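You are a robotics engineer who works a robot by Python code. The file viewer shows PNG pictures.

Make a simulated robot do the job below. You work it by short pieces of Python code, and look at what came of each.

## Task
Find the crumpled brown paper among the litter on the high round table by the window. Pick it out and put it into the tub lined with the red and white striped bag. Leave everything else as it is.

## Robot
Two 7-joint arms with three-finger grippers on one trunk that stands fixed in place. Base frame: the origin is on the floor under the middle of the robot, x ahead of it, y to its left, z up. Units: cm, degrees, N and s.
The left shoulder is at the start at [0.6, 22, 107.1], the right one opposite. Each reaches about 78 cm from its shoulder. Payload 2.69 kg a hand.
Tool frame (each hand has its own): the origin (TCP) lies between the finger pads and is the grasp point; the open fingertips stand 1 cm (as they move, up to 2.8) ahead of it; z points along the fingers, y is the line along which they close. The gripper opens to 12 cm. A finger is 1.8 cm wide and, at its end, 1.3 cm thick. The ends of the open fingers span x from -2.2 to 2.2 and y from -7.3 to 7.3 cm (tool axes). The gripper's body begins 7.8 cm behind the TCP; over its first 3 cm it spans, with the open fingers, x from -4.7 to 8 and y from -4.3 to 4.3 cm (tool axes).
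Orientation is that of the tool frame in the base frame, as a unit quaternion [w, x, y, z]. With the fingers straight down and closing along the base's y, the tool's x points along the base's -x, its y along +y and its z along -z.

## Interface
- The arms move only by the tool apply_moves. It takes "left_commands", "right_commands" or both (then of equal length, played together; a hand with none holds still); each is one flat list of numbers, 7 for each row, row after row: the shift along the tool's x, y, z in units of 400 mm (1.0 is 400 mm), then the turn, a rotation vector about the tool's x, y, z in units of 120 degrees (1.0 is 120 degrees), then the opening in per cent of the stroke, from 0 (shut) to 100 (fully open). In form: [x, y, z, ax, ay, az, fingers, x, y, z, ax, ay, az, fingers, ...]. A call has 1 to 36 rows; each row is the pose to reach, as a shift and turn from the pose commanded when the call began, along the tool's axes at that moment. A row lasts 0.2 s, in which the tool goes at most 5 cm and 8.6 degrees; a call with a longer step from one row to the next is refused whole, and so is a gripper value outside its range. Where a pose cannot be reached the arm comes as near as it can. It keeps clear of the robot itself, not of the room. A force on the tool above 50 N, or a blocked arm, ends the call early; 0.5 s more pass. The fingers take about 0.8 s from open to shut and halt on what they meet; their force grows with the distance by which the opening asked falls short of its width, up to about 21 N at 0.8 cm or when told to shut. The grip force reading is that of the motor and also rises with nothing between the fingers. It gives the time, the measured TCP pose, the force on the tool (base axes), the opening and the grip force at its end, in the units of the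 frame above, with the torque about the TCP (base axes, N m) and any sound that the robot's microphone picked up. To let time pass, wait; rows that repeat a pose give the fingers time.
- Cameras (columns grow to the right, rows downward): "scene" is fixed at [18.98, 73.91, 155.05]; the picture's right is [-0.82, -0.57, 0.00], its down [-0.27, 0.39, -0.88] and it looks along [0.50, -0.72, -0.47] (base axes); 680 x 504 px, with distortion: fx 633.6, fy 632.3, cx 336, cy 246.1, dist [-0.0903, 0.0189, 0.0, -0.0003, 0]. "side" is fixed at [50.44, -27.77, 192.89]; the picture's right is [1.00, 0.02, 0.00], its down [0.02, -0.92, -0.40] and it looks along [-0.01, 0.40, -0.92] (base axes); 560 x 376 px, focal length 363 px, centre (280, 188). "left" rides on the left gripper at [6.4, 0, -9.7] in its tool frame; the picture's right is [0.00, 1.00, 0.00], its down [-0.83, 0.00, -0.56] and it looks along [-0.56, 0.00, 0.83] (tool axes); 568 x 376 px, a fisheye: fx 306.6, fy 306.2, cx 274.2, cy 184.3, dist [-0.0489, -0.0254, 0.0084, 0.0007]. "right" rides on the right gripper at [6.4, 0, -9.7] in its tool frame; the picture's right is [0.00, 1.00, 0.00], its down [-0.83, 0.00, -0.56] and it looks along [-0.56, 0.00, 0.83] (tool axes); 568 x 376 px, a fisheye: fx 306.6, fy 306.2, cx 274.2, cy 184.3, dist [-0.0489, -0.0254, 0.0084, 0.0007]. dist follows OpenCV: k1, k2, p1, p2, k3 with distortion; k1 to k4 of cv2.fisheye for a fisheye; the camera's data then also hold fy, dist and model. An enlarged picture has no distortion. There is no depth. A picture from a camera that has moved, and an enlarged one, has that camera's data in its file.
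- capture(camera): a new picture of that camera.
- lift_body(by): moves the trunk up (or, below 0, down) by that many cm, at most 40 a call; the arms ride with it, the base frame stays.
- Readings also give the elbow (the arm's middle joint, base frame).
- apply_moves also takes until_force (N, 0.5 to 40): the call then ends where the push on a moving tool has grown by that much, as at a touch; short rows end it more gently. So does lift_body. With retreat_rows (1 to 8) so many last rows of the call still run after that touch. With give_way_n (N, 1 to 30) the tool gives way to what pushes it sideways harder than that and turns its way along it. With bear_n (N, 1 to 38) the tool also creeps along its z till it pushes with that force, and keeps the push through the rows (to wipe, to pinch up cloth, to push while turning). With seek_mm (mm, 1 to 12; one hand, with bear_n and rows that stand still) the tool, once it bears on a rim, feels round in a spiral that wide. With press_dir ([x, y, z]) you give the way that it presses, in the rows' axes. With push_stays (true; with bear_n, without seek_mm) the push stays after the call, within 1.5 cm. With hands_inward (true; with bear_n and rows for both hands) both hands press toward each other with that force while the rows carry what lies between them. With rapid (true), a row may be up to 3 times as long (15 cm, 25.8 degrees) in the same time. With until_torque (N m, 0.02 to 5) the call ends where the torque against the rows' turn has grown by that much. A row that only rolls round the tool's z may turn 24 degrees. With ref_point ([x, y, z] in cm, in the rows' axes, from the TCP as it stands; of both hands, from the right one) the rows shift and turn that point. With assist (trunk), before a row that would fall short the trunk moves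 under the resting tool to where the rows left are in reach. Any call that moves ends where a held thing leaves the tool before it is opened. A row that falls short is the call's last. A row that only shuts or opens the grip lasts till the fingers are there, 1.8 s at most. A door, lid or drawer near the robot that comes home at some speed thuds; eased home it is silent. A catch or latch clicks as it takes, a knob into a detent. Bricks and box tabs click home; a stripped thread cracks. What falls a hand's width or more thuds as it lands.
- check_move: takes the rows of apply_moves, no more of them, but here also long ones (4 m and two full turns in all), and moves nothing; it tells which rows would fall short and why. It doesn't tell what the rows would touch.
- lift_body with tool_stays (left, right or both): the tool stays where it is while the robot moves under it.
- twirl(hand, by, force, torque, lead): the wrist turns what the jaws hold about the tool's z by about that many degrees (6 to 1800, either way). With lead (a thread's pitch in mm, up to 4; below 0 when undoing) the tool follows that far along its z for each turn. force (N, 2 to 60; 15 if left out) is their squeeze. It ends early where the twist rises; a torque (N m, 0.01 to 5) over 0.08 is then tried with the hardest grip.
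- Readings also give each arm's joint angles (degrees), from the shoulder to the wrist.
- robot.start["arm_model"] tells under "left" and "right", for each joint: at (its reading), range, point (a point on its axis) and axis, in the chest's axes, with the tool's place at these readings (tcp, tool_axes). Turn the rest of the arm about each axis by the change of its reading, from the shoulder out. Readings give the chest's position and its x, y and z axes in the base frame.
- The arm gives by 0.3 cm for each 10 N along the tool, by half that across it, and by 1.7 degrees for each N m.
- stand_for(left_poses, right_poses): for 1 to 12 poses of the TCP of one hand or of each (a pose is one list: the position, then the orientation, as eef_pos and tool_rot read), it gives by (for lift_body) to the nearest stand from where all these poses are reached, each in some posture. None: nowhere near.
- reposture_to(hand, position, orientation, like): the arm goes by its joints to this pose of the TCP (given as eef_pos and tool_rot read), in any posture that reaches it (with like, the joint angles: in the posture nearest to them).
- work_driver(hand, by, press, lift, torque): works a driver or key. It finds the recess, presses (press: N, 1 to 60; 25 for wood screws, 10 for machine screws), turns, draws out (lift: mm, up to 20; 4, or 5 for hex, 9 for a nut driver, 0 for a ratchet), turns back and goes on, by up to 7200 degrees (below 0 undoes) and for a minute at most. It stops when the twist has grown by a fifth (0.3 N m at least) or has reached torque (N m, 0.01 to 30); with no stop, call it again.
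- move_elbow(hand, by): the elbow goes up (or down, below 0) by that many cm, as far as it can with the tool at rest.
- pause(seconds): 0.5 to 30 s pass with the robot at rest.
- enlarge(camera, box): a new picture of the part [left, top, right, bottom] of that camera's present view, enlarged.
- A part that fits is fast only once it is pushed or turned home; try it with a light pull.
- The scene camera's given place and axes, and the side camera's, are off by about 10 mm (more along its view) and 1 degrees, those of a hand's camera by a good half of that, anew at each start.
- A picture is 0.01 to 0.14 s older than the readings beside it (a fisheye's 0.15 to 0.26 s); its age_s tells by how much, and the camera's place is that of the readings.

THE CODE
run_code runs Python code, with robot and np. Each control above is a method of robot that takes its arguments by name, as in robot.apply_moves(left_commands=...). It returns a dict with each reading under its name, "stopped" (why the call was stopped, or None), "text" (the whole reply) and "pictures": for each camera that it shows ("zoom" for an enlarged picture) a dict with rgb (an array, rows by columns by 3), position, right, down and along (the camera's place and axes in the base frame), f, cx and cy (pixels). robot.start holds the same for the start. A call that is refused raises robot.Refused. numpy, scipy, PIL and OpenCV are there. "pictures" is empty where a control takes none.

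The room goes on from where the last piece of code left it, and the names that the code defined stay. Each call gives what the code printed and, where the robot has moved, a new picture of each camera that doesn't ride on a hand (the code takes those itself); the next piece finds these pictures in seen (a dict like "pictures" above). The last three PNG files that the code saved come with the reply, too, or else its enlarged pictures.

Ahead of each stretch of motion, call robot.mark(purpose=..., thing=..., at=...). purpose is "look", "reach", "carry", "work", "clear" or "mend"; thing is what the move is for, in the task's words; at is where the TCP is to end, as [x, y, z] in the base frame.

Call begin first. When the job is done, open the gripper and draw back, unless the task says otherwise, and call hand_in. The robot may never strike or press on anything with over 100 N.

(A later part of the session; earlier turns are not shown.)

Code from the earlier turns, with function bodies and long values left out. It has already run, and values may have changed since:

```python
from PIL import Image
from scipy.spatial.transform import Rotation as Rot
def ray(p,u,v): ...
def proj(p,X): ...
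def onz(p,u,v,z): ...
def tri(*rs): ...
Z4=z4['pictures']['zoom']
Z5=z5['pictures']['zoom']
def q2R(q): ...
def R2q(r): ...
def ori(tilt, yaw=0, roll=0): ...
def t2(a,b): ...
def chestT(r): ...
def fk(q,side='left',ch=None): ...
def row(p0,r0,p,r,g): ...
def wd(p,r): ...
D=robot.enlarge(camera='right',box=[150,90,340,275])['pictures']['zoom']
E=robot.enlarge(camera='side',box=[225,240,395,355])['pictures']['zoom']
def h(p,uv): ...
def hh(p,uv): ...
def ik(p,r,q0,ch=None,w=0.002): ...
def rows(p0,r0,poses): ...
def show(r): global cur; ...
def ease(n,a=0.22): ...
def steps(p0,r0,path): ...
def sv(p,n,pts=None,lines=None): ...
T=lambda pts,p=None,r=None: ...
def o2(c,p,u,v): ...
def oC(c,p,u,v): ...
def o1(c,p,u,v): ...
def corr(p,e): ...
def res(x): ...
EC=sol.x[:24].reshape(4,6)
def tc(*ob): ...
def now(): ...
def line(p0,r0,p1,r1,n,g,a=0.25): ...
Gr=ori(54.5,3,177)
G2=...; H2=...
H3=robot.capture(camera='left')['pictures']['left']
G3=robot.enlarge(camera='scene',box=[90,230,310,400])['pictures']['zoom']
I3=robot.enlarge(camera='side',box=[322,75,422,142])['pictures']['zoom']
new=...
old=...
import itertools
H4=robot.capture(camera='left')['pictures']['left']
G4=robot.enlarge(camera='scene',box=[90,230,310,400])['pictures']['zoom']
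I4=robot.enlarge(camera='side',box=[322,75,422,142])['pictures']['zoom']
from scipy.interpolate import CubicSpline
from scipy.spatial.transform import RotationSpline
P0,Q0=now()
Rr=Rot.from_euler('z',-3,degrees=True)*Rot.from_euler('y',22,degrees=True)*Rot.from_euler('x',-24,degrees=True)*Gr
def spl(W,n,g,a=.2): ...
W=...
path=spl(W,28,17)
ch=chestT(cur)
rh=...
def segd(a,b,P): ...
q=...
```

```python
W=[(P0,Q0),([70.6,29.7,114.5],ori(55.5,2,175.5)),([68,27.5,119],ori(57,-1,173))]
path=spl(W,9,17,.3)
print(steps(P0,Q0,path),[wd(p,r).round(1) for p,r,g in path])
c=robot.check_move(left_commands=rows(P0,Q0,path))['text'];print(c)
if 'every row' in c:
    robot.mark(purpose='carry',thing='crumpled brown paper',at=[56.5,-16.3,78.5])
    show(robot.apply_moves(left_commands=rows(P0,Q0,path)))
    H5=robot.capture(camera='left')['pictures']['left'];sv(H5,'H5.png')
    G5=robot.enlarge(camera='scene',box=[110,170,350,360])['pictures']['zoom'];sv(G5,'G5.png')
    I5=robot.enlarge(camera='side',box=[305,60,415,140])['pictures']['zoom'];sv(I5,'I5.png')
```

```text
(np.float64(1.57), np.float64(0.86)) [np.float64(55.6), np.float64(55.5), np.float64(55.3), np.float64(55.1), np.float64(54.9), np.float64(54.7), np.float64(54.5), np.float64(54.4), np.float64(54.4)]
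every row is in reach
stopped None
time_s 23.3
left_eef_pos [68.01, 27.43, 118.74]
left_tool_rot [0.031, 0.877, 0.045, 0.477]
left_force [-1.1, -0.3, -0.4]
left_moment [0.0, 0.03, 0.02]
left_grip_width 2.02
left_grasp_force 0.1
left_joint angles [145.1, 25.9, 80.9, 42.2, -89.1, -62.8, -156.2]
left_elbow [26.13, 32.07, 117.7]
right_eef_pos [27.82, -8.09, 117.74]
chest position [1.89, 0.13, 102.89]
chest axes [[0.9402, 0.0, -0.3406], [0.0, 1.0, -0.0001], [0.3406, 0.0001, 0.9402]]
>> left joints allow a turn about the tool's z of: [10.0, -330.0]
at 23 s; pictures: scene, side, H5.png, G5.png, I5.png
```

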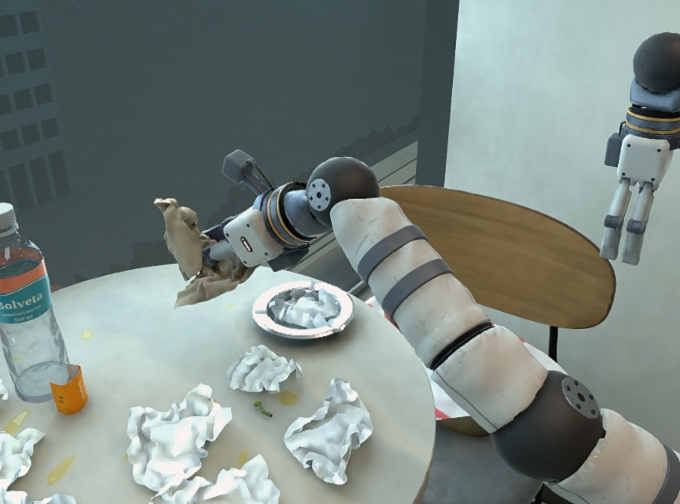

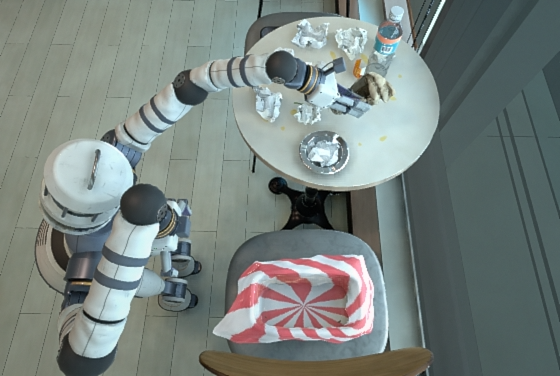

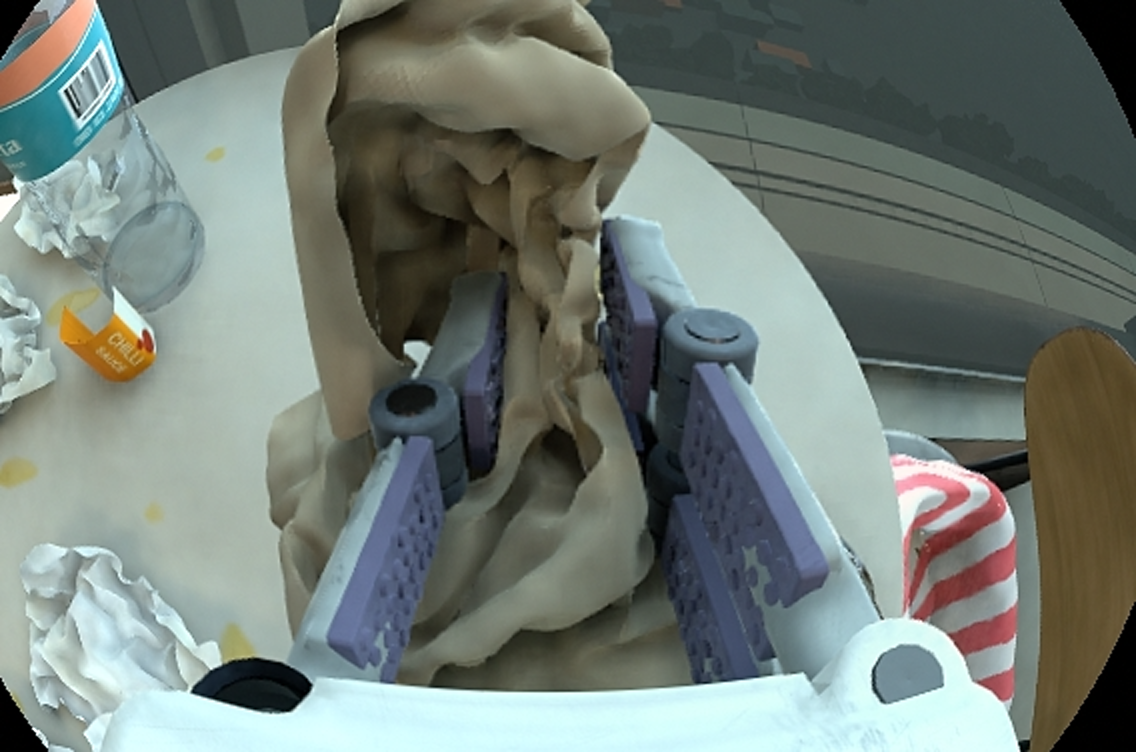

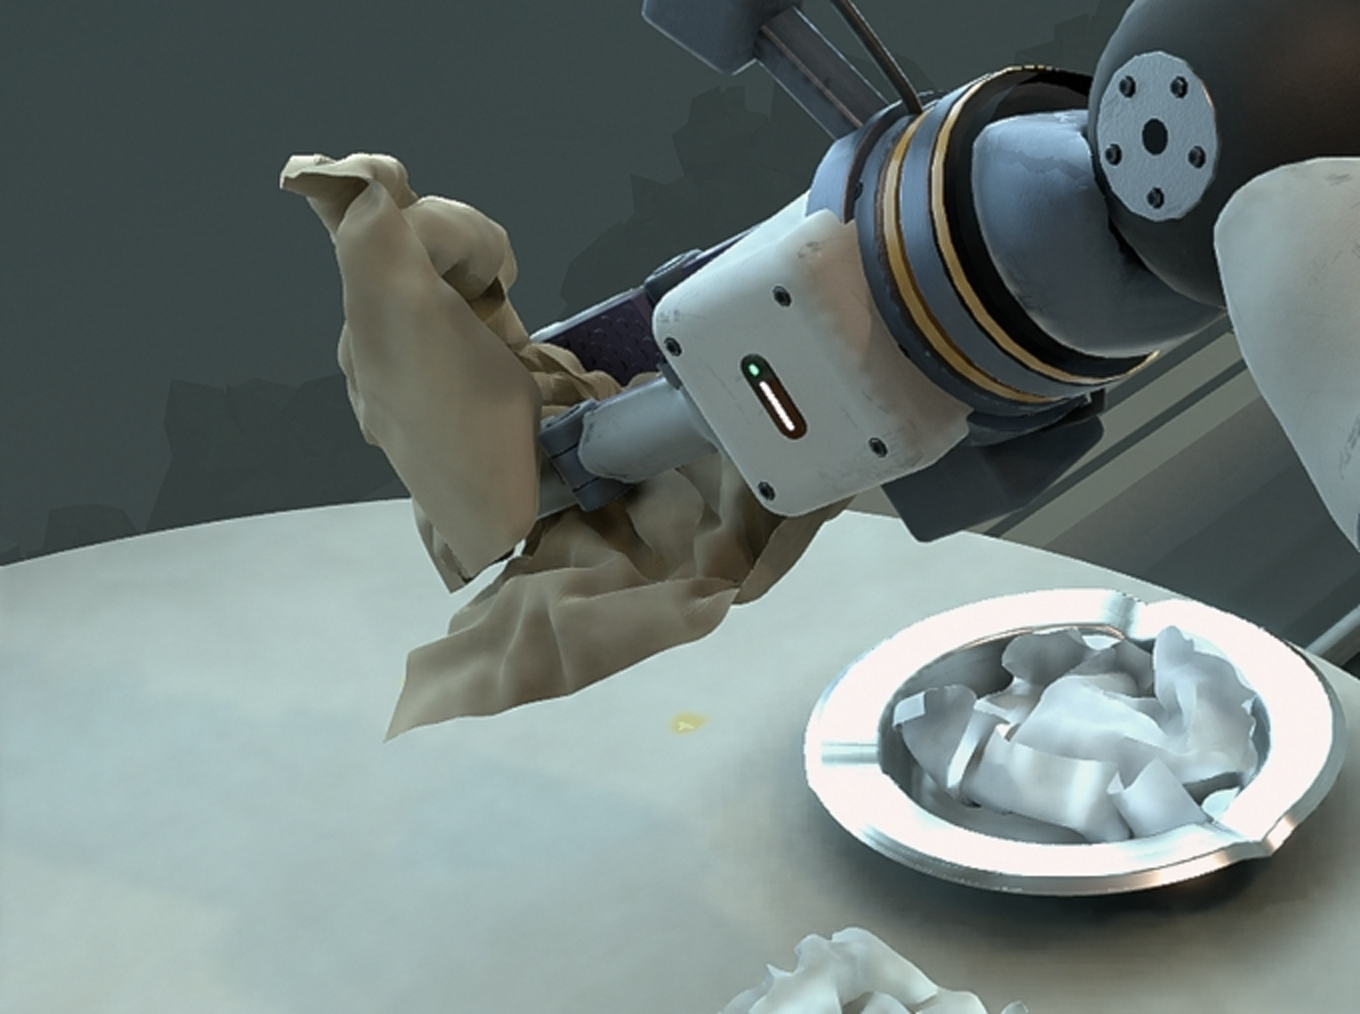

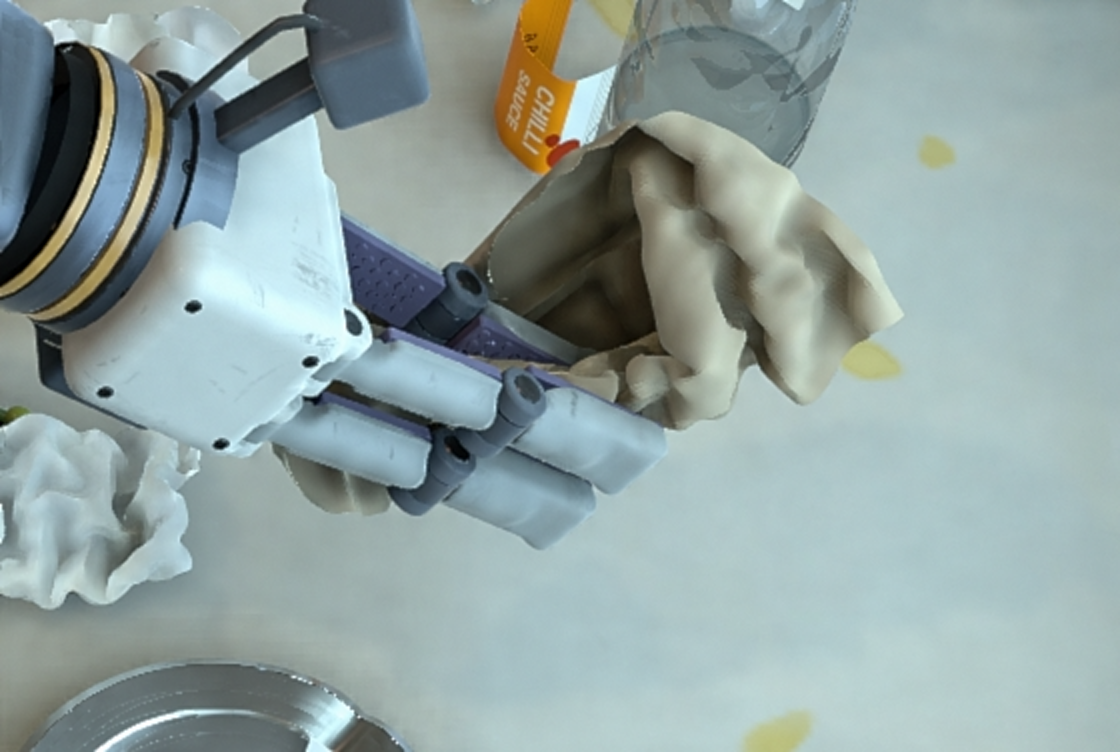

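```python
P0,Q0=now()
Rr=Rot.from_euler('z',-3,degrees=True)*Rot.from_euler('y',24,degrees=True)*Rot.from_euler('x',-22,degrees=True)*Gr
W=[(P0,Q0),([66.3,17,119.6],ori(57,-8,171)),([63.5,4,116],ori(54,-15,170)),([59.8,-9,106],ori(46,-19,162)),([56,-15.5,93],Rr)]
path=spl(W,24,12)
print(steps(P0,Q0,path))
q=np.array(cur['left_joint angles']);ch=chestT(cur);mind=99
for p,r,g in path:
    q,e=ik(p,r,q,ch);pts=fk(q,ch=ch)[2];mind=min(mind,segd(pts[3],pts[5],rh))
print(mind)
c=robot.check_move(left_commands=rows(P0,Q0,path+[([56.5,-16.3,78.5],Rr,12)]))['text'];print(c)
if 'every row' in c and mind>7.5 and steps(P0,Q0,path)[1]<8.4:
    show(robot.apply_moves(left_commands=rows(P0,Q0,path)))
    H6=robot.capture(camera='left')['pictures']['left'];sv(H6,'H6.png')
    G6=robot.enlarge(camera='scene',box=[340,220,610,440])['pictures']['zoom'];sv(G6,'G6.png')
    I6=robot.enlarge(camera='side',box=[215,230,395,355])['pictures']['zoom'];sv(I6,'I6.png')
```

```text
(np.float64(2.99), np.float64(4.51))
8.172124980652647
every row is in reach
stopped None
time_s 28.5
left_eef_pos [56.2, -15.48, 93.25]
left_tool_rot [0.145, 0.948, 0.143, 0.244]
left_force [0.7, 0.2, -0.2]
left_moment [-0.01, 0.0, 0.0]
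left_grip_width 1.61
left_grasp_force 4.5
left_joint angles [127.9, -16.5, 78.8, 45.6, -87.8, -65.5, -97.7]
left_elbow [29.45, 11.22, 110.26]
right_eef_pos [27.82, -8.1, 117.74]
chest position [1.7, 0.02, 102.86]
chest axes [[0.9414, 0.0, -0.3372], [0.0, 1.0, 0.0001], [0.3372, -0.0001, 0.9414]]
>> left joints allow a turn about the tool's z of: [70.0, -270.0]
at 28 s; pictures: scene, side, H6.png, G6.png, I6.png
```

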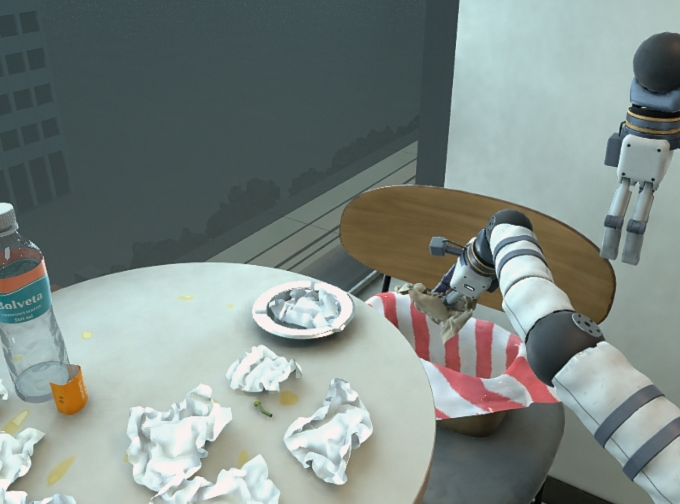

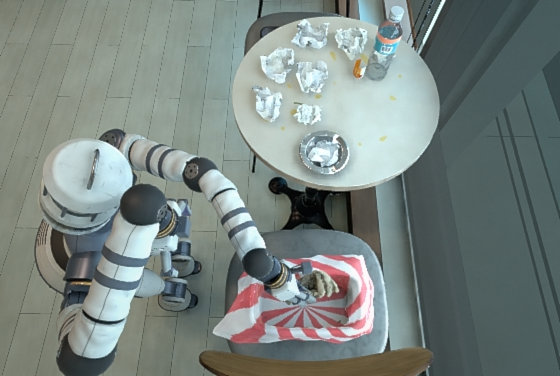

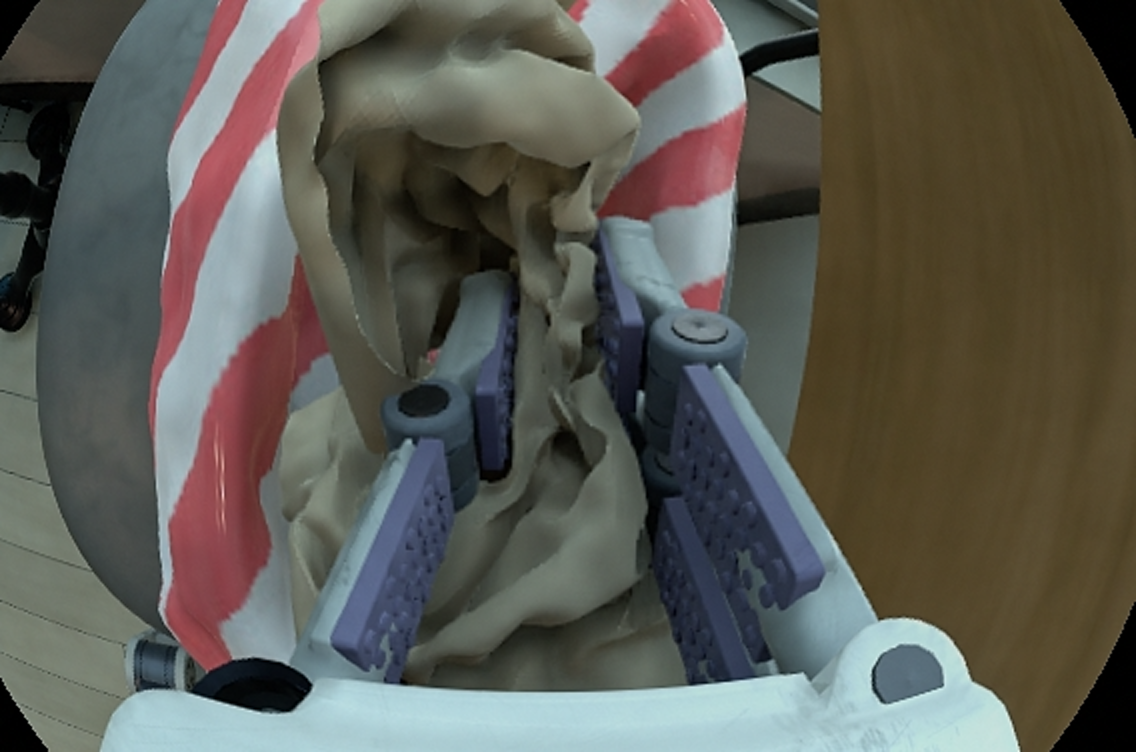

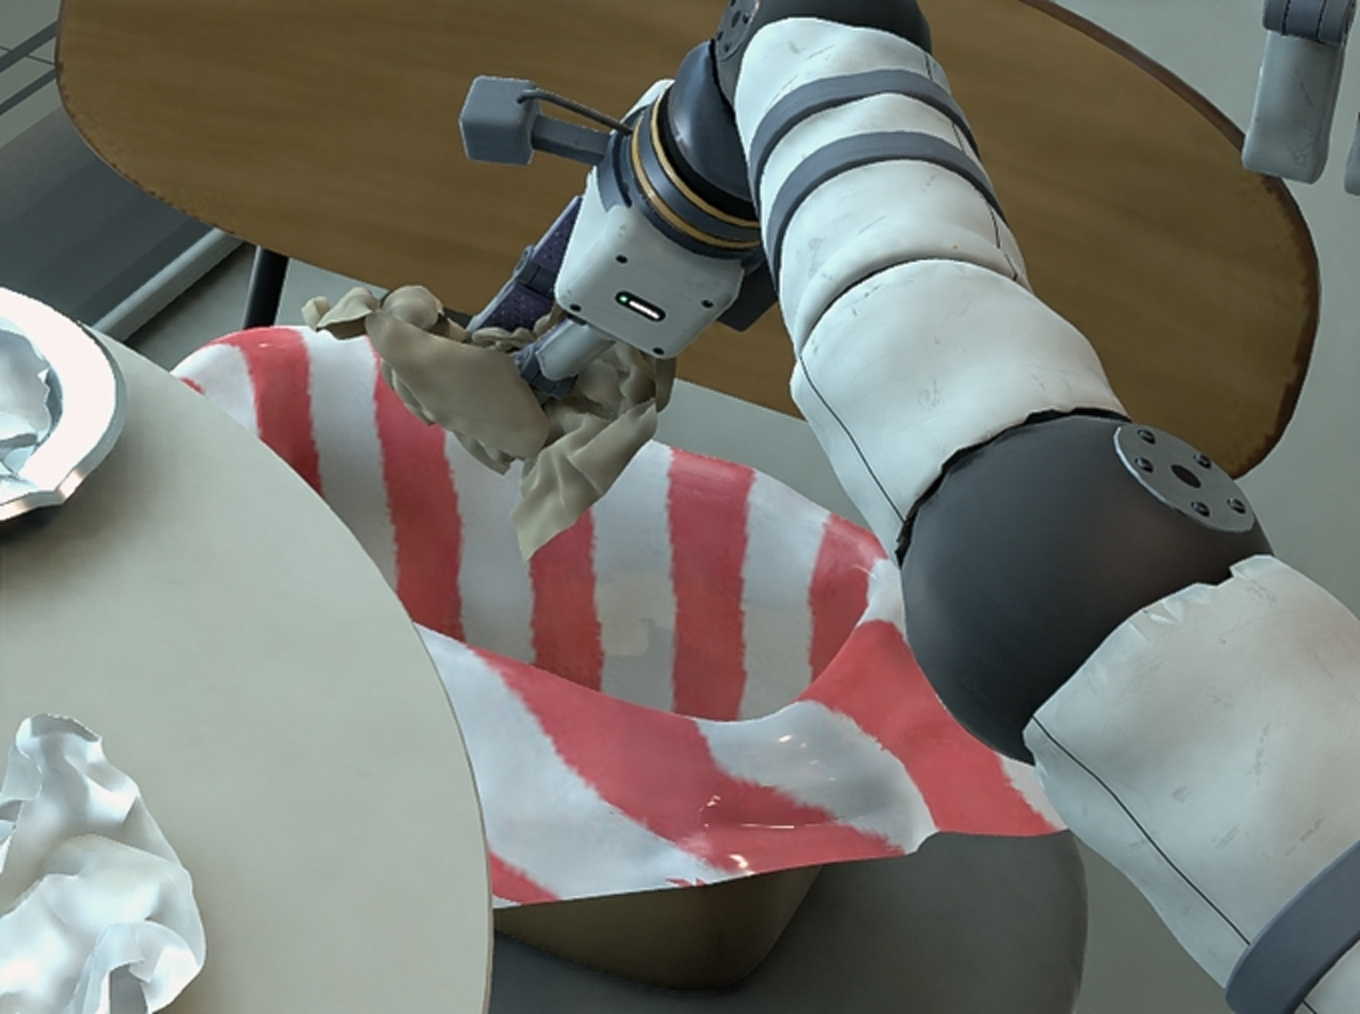

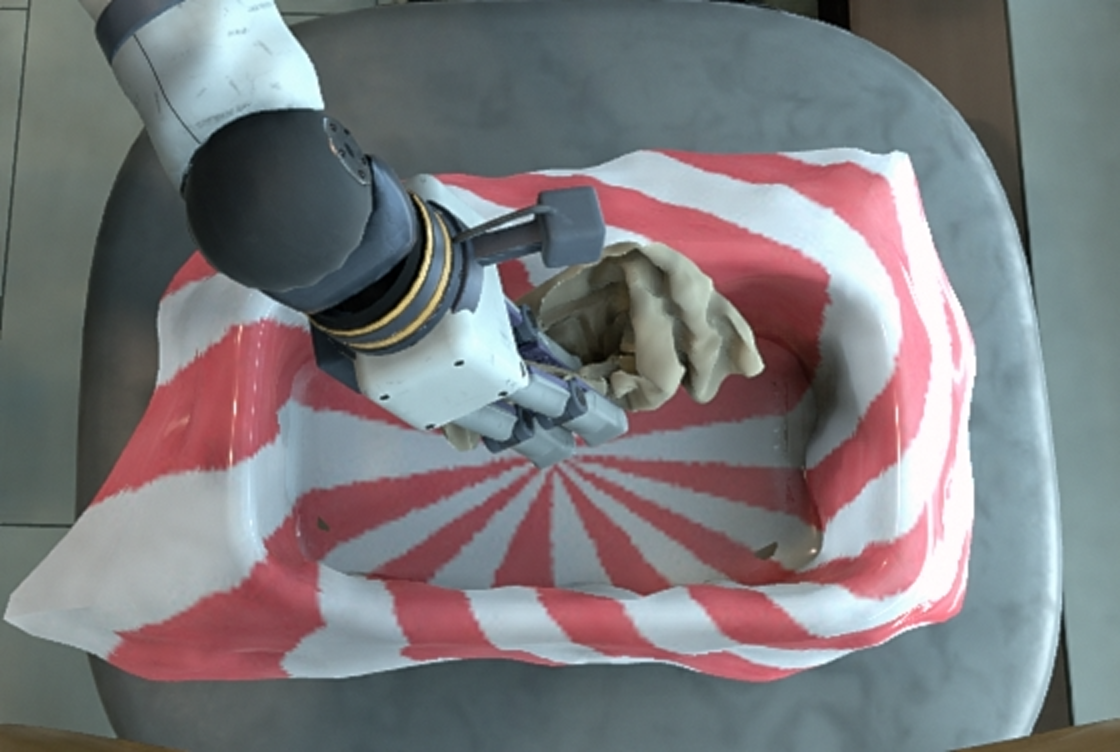

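```python
print('far tip',tc(o2(0,G6,305,315),o2(1,I6,762,368)))
print('side',tc(o2(0,G6,375,320),o2(1,I6,640,245)))
print('lobe corner',tc(o2(0,G6,528,558),o2(2,H6,288,415)),tc(o2(0,G6,513,512),o2(2,H6,288,415)))
Dc=corr(D,EC[3]);Ec=corr(E,EC[1])
for uv in [(735,270),(737,330),(748,400),(752,500),(752,600)]:
    print('left wall',[onz(Dc,uv[0]/2,uv[1]*568/752,z).round(1) for z in (74,82)])
for uv in [(300,560),(450,575),(560,570),(620,582),(680,570),(780,568)]:
    print('right wall',[onz(Ec,uv[0]/2,uv[1]/2,z).round(1) for z in (74,82)])
def grip_pts(w):
    a=w/2;adv=1+ (np.sqrt(max(5.7**2-(a-1.9)**2,0))-np.sqrt(5.7**2-4.1**2))
    pts=[]
    for s,xx in ((-1,1.0),(1,2.3)):
        for x in (-xx,xx):
            pts+=[[x,s*(a+1.3),adv],[x,s*(a+1.6),adv-3.8]]
    for x in (-2.9,2.9):
        for y in (-4.3,4.3): pts+=[[x,y,-7.8],[x,y,-12]]
    return np.array(pts)
Rp=np.array([56.5,-16.5,77.5])
for w in (7,8,9,10):
    g=T(grip_pts(w),Rp,Rr);print(w,g[:8].min(0).round(1),g[:8].max(0).round(1),g[8:].min(0).round(1),g[8:].max(0).round(1))
P0,Q0=now()
print(wd(Rp,Rr),robot.check_move(left_commands=rows(P0,Q0,line(P0,Q0,Rp,Rr,12,12)))['text'])
```

```text
far tip (array([ 65.82, -14.34,  92.54]), [0.05, 0.05])
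side (array([60.22, -9.73, 96.65]), [0.18, 0.18])
lobe corner (array([ 53.47, -10.21,  88.1 ]), [0.01, 0.01]) (array([ 54.04, -10.21,  90.04]), [0.21, 0.21])
left wall [array([51.8, -9.6, 74. ]), array([47.6, -9.4, 82. ])]
left wall [array([56. , -9.5, 74. ]), array([51.2, -9.4, 82. ])]
left wall [array([61.3, -9.1, 74. ]), array([55.7, -9. , 82. ])]
left wall [array([69.6, -8.9, 74. ]), array([63. , -8.8, 82. ])]
left wall [array([79.2, -8.9, 74. ]), array([71.2, -8.8, 82. ])]
right wall [array([ 47.3, -22.5,  74. ]), array([ 47.5, -22.9,  82. ])]
right wall [array([ 54.3, -23.1,  74. ]), array([ 54. , -23.4,  82. ])]
right wall [array([ 59.4, -22.7,  74. ]), array([ 58.8, -23.1,  82. ])]
right wall [array([ 62.2, -23.2,  74. ]), array([ 61.4, -23.5,  82. ])]
right wall [array([ 65. , -22.6,  74. ]), array([ 64.1, -23. ,  82. ])]
right wall [array([ 69.7, -22.5,  74. ]), array([ 68.4, -22.8,  82. ])]
7 [ 54.  -22.2  73.3] [ 60.6 -11.2  81.3] [ 47.1 -19.8  81.3] [55.8 -9.1 90.3]
8 [ 53.8 -22.6  73.3] [ 60.7 -10.7  81.6] [ 47.1 -19.8  81.3] [55.8 -9.1 90.3]
9 [ 53.6 -23.   73.3] [ 60.6 -10.2  82. ] [ 47.1 -19.8  81.3] [55.8 -9.1 90.3]
10 [ 53.4 -23.4  73.4] [60.6 -9.7 82.4] [ 47.1 -19.8  81.3] [55.8 -9.1 90.3]
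54.12318318994886 every row is in reach
at 28 s; pictures: scene, side
```

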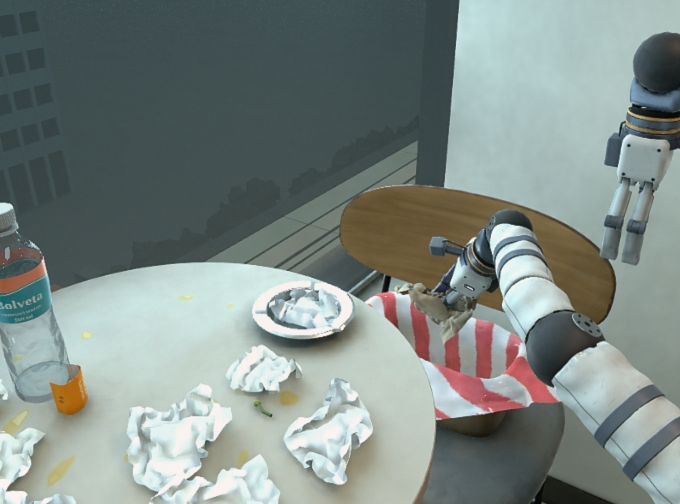

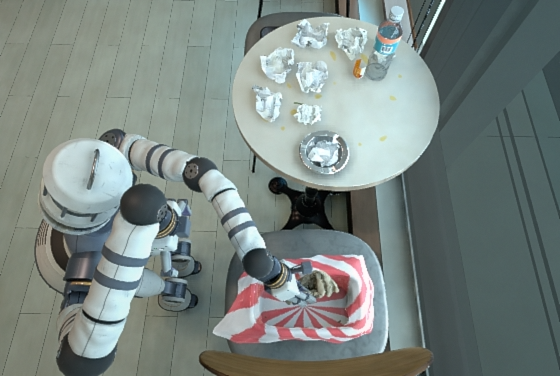

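```python
Rp=np.array([57,-16.3,77.3]);P0,Q0=now()
path=line(P0,Q0,Rp,Rr,12,12,.3)
c=robot.check_move(left_commands=rows(P0,Q0,path))['text'];print(c)
if 'every row' in c:
    robot.mark(purpose='carry',thing='crumpled brown paper',at=Rp.tolist())
    show(robot.apply_moves(left_commands=rows(P0,Q0,path)))
    if cur['stopped'] is None and np.linalg.norm(now()[0]-Rp)<0.8:
        robot.mark(purpose='clear',thing='crumpled brown paper',at=[50,-13,98])
        show(robot.apply_moves(left_commands=[0,0,0,0,0,0,70]))
    H7=robot.capture(camera='left')['pictures']['left'];sv(H7,'H7.png')
    G7=robot.enlarge(camera='scene',box=[340,220,610,440])['pictures']['zoom'];sv(G7,'G7.png')
    I7=robot.enlarge(camera='side',box=[235,245,385,345])['pictures']['zoom'];sv(I7,'I7.png')
```

```text
every row is in reach
stopped None
time_s 31.1
left_eef_pos [56.83, -16.45, 77.32]
left_tool_rot [0.147, 0.947, 0.142, 0.248]
left_force [-0.2, -0.4, 0.4]
left_moment [0.04, -0.01, 0.03]
left_grip_width 1.61
left_grasp_force 4.3
left_joint angles [111.5, -20.6, 66.1, 42.1, -96.5, -50.4, -90.8]
left_elbow [30.09, 9.35, 101.77]
right_eef_pos [27.82, -8.09, 117.74]
chest position [1.79, -0.05, 102.93]
chest axes [[0.9402, 0.0, -0.3406], [0.0, 1.0, 0.0], [0.3406, 0.0, 0.9402]]
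>> left joints allow a turn about the tool's z of: [80.0, -270.0]
stopped None
time_s 32.1
left_eef_pos [56.82, -16.46, 77.31]
left_tool_rot [0.147, 0.947, 0.142, 0.248]
left_force [-0.2, -0.1, 0.5]
left_moment [0.02, 0.03, -0.02]
left_grip_width 8.37
left_grasp_force 0.1
left_joint angles [111.5, -20.6, 66.1, 42.2, -96.5, -50.4, -90.7]
left_elbow [30.13, 9.21, 101.89]
right_eef_pos [27.82, -8.09, 117.74]
chest position [1.79, -0.05, 102.93]
chest axes [[0.9402, 0.0, -0.3406], [0.0, 1.0, 0.0], [0.3406, 0.0, 0.9402]]
>> left joints allow a turn about the tool's z of: [80.0, -270.0]
at 33 s; pictures: scene, side, H7.png, G7.png, I7.png
```

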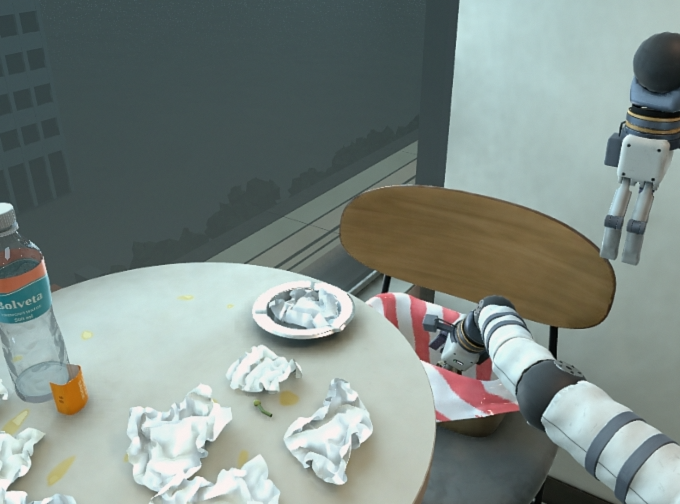

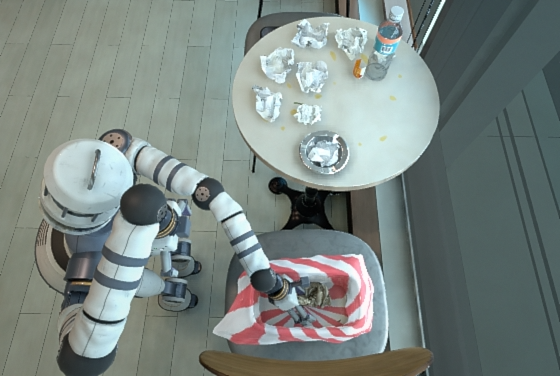

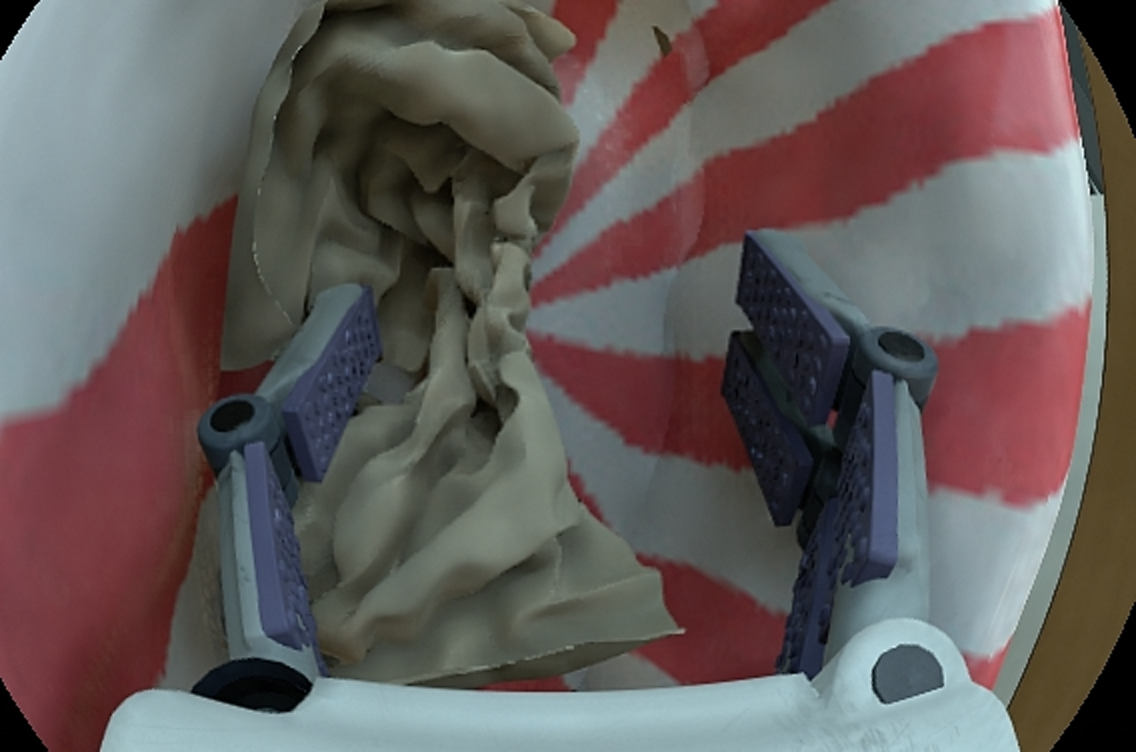

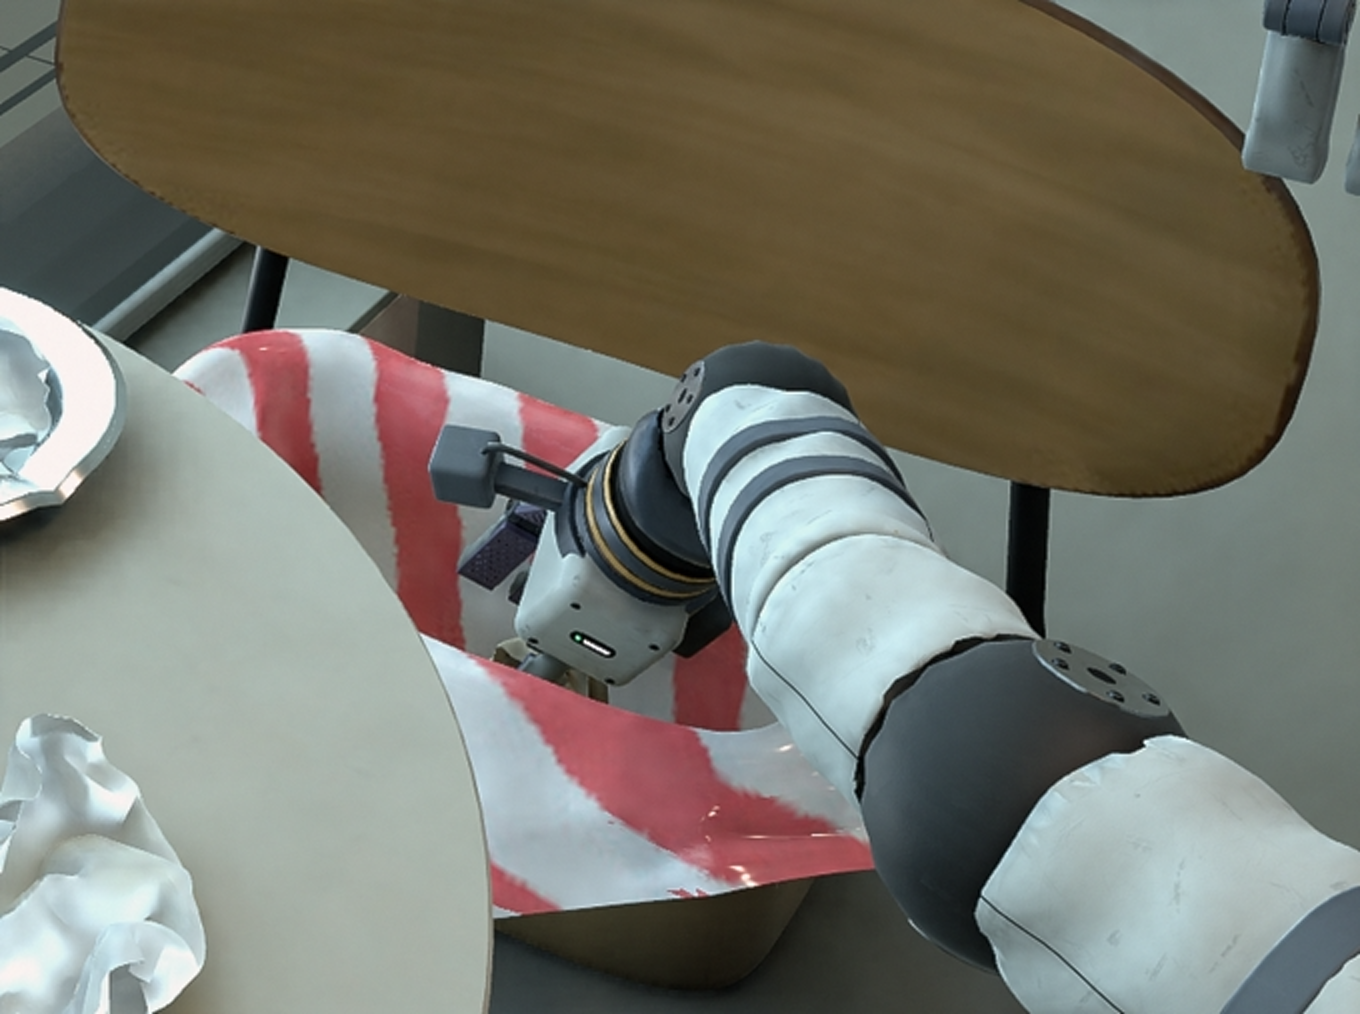

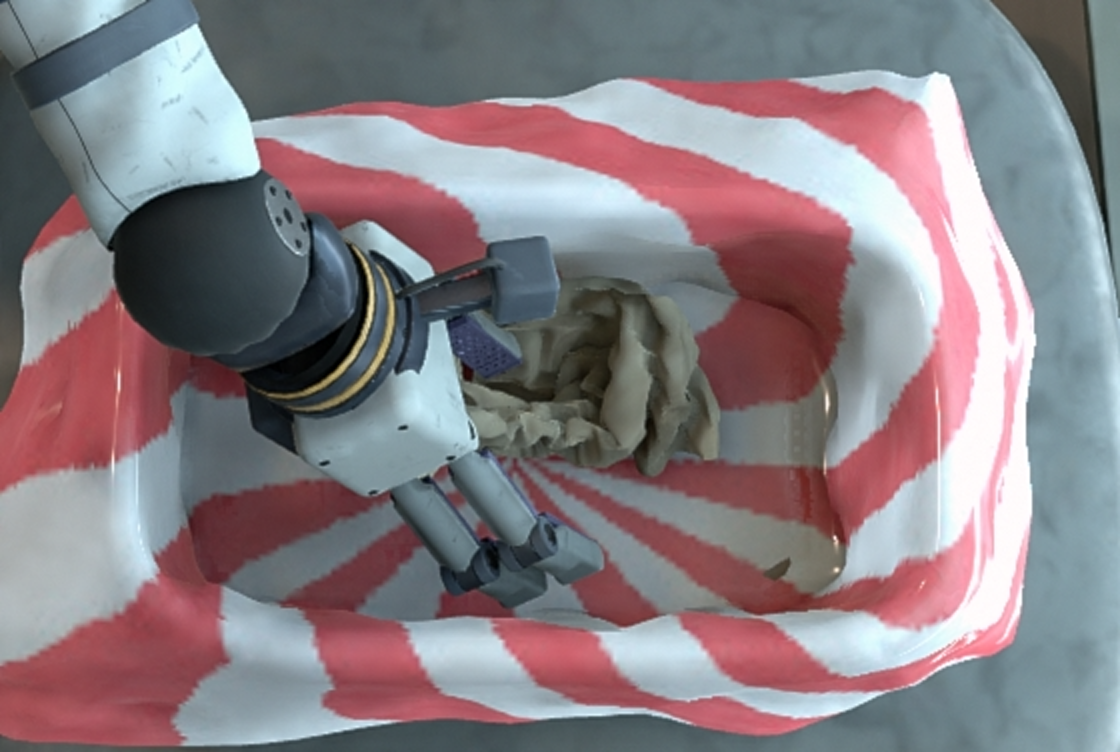

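```python
P0,Q0=now()
W=[(P0,Q0),([54.8,-16.4,82.5],Q0),([54,-16,90],Q0),([56,-12,100],Rot.from_euler('y',-8,degrees=True)*Q0)]
path=[(p,r,float(np.interp(p[2],[92,98],[70,100]))) for p,r,g in spl(W,15,70,.28)]
q=np.array(cur['left_joint angles']);ch=chestT(cur);mind=99
for p,r,g in path:
    q,e=ik(p,r,q,ch);pts=fk(q,ch=ch)[2];mind=min(mind,segd(pts[3],pts[5],rh))
c=robot.check_move(left_commands=rows(P0,Q0,path))['text'];print(c,mind,steps(P0,Q0,path))
if 'every row' in c and mind>7:
    robot.mark(purpose='clear',thing='crumpled brown paper',at=[56,-12,100])
    show(robot.apply_moves(left_commands=rows(P0,Q0,path)))
    H8=robot.capture(camera='left')['pictures']['left'];sv(H8,'H8.png')
    I8=robot.enlarge(camera='side',box=[200,235,400,370])['pictures']['zoom']
    J8=robot.enlarge(camera='side',box=[220,0,460,200])['pictures']['zoom']
    Image.fromarray(np.vstack([np.hstack([Z4['rgb'],I8['rgb']]),np.hstack([Z5['rgb'],J8['rgb']])])).save('cmp.png')
```

```text
every row is in reach 7.510474845004705 (np.float64(2.25), np.float64(1.86))
stopped None
time_s 35.9
left_eef_pos [56.14, -12.03, 99.94]
left_tool_rot [0.158, 0.927, 0.129, 0.314]
left_force [-0.1, 0.9, 0.3]
left_moment [0.04, 0.0, -0.01]
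left_grip_width 11.88
left_grasp_force 0.2
left_joint angles [137.0, -6.1, 78.7, 62.6, -92.0, -64.3, -90.6]
left_elbow [29.77, 16.14, 114.86]
right_eef_pos [27.82, -8.08, 117.73]
chest position [1.75, 0.12, 102.85]
chest axes [[0.9412, 0.0, -0.3378], [0.0, 1.0, -0.0001], [0.3378, 0.0001, 0.9412]]
>> left joints allow a turn about the tool's z of: [80.0, -260.0]
at 36 s; pictures: scene, side, H8.png, cmp.png
```

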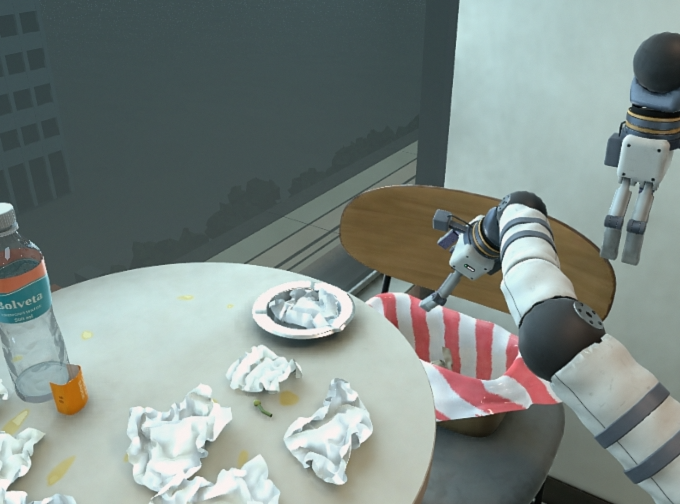

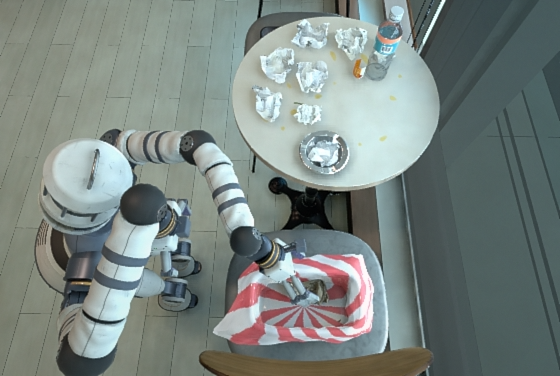

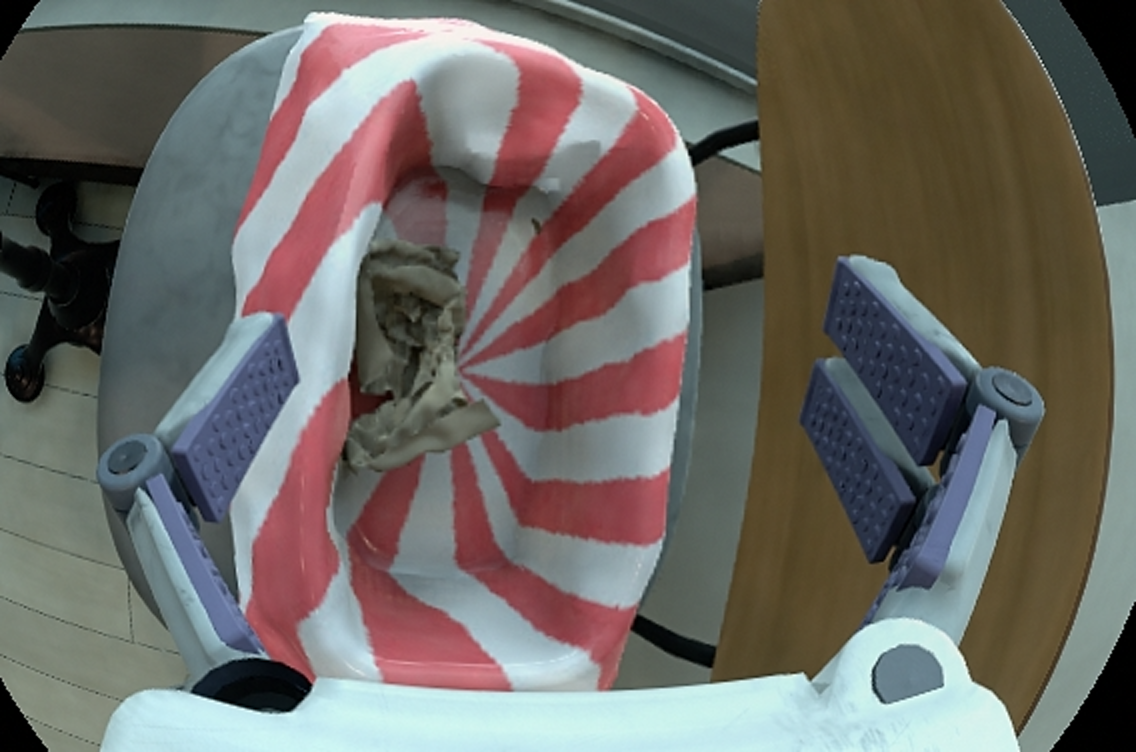

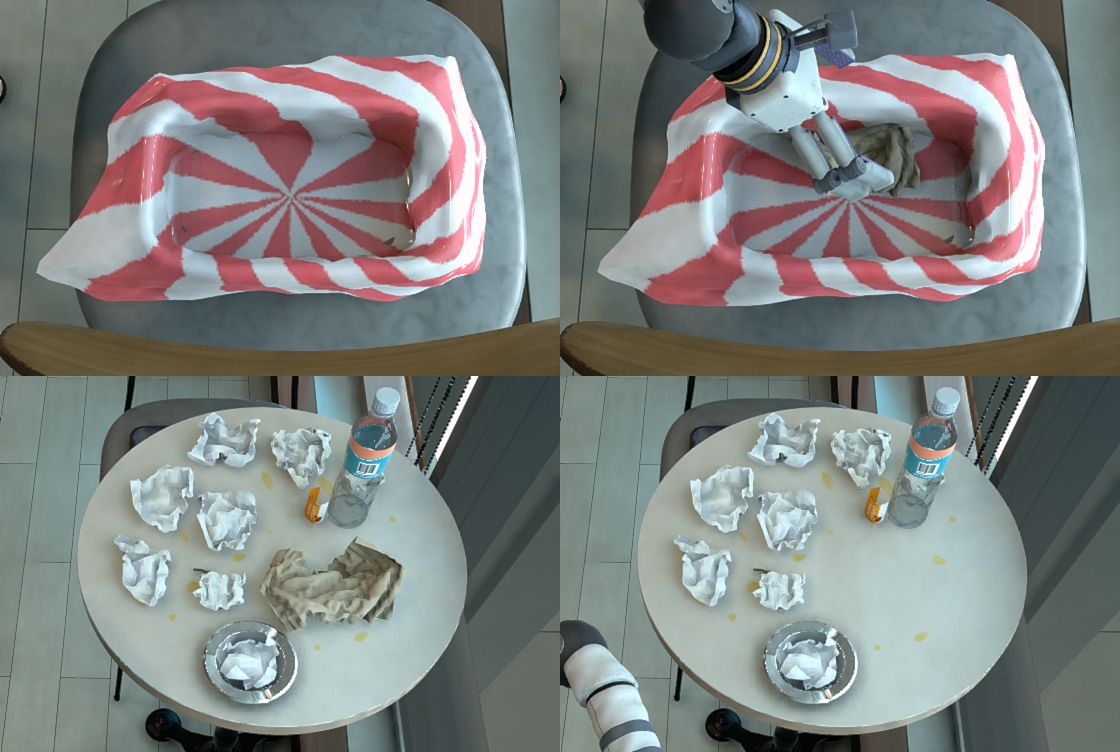

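Request:
hand_in()

```text
Handed in.
```

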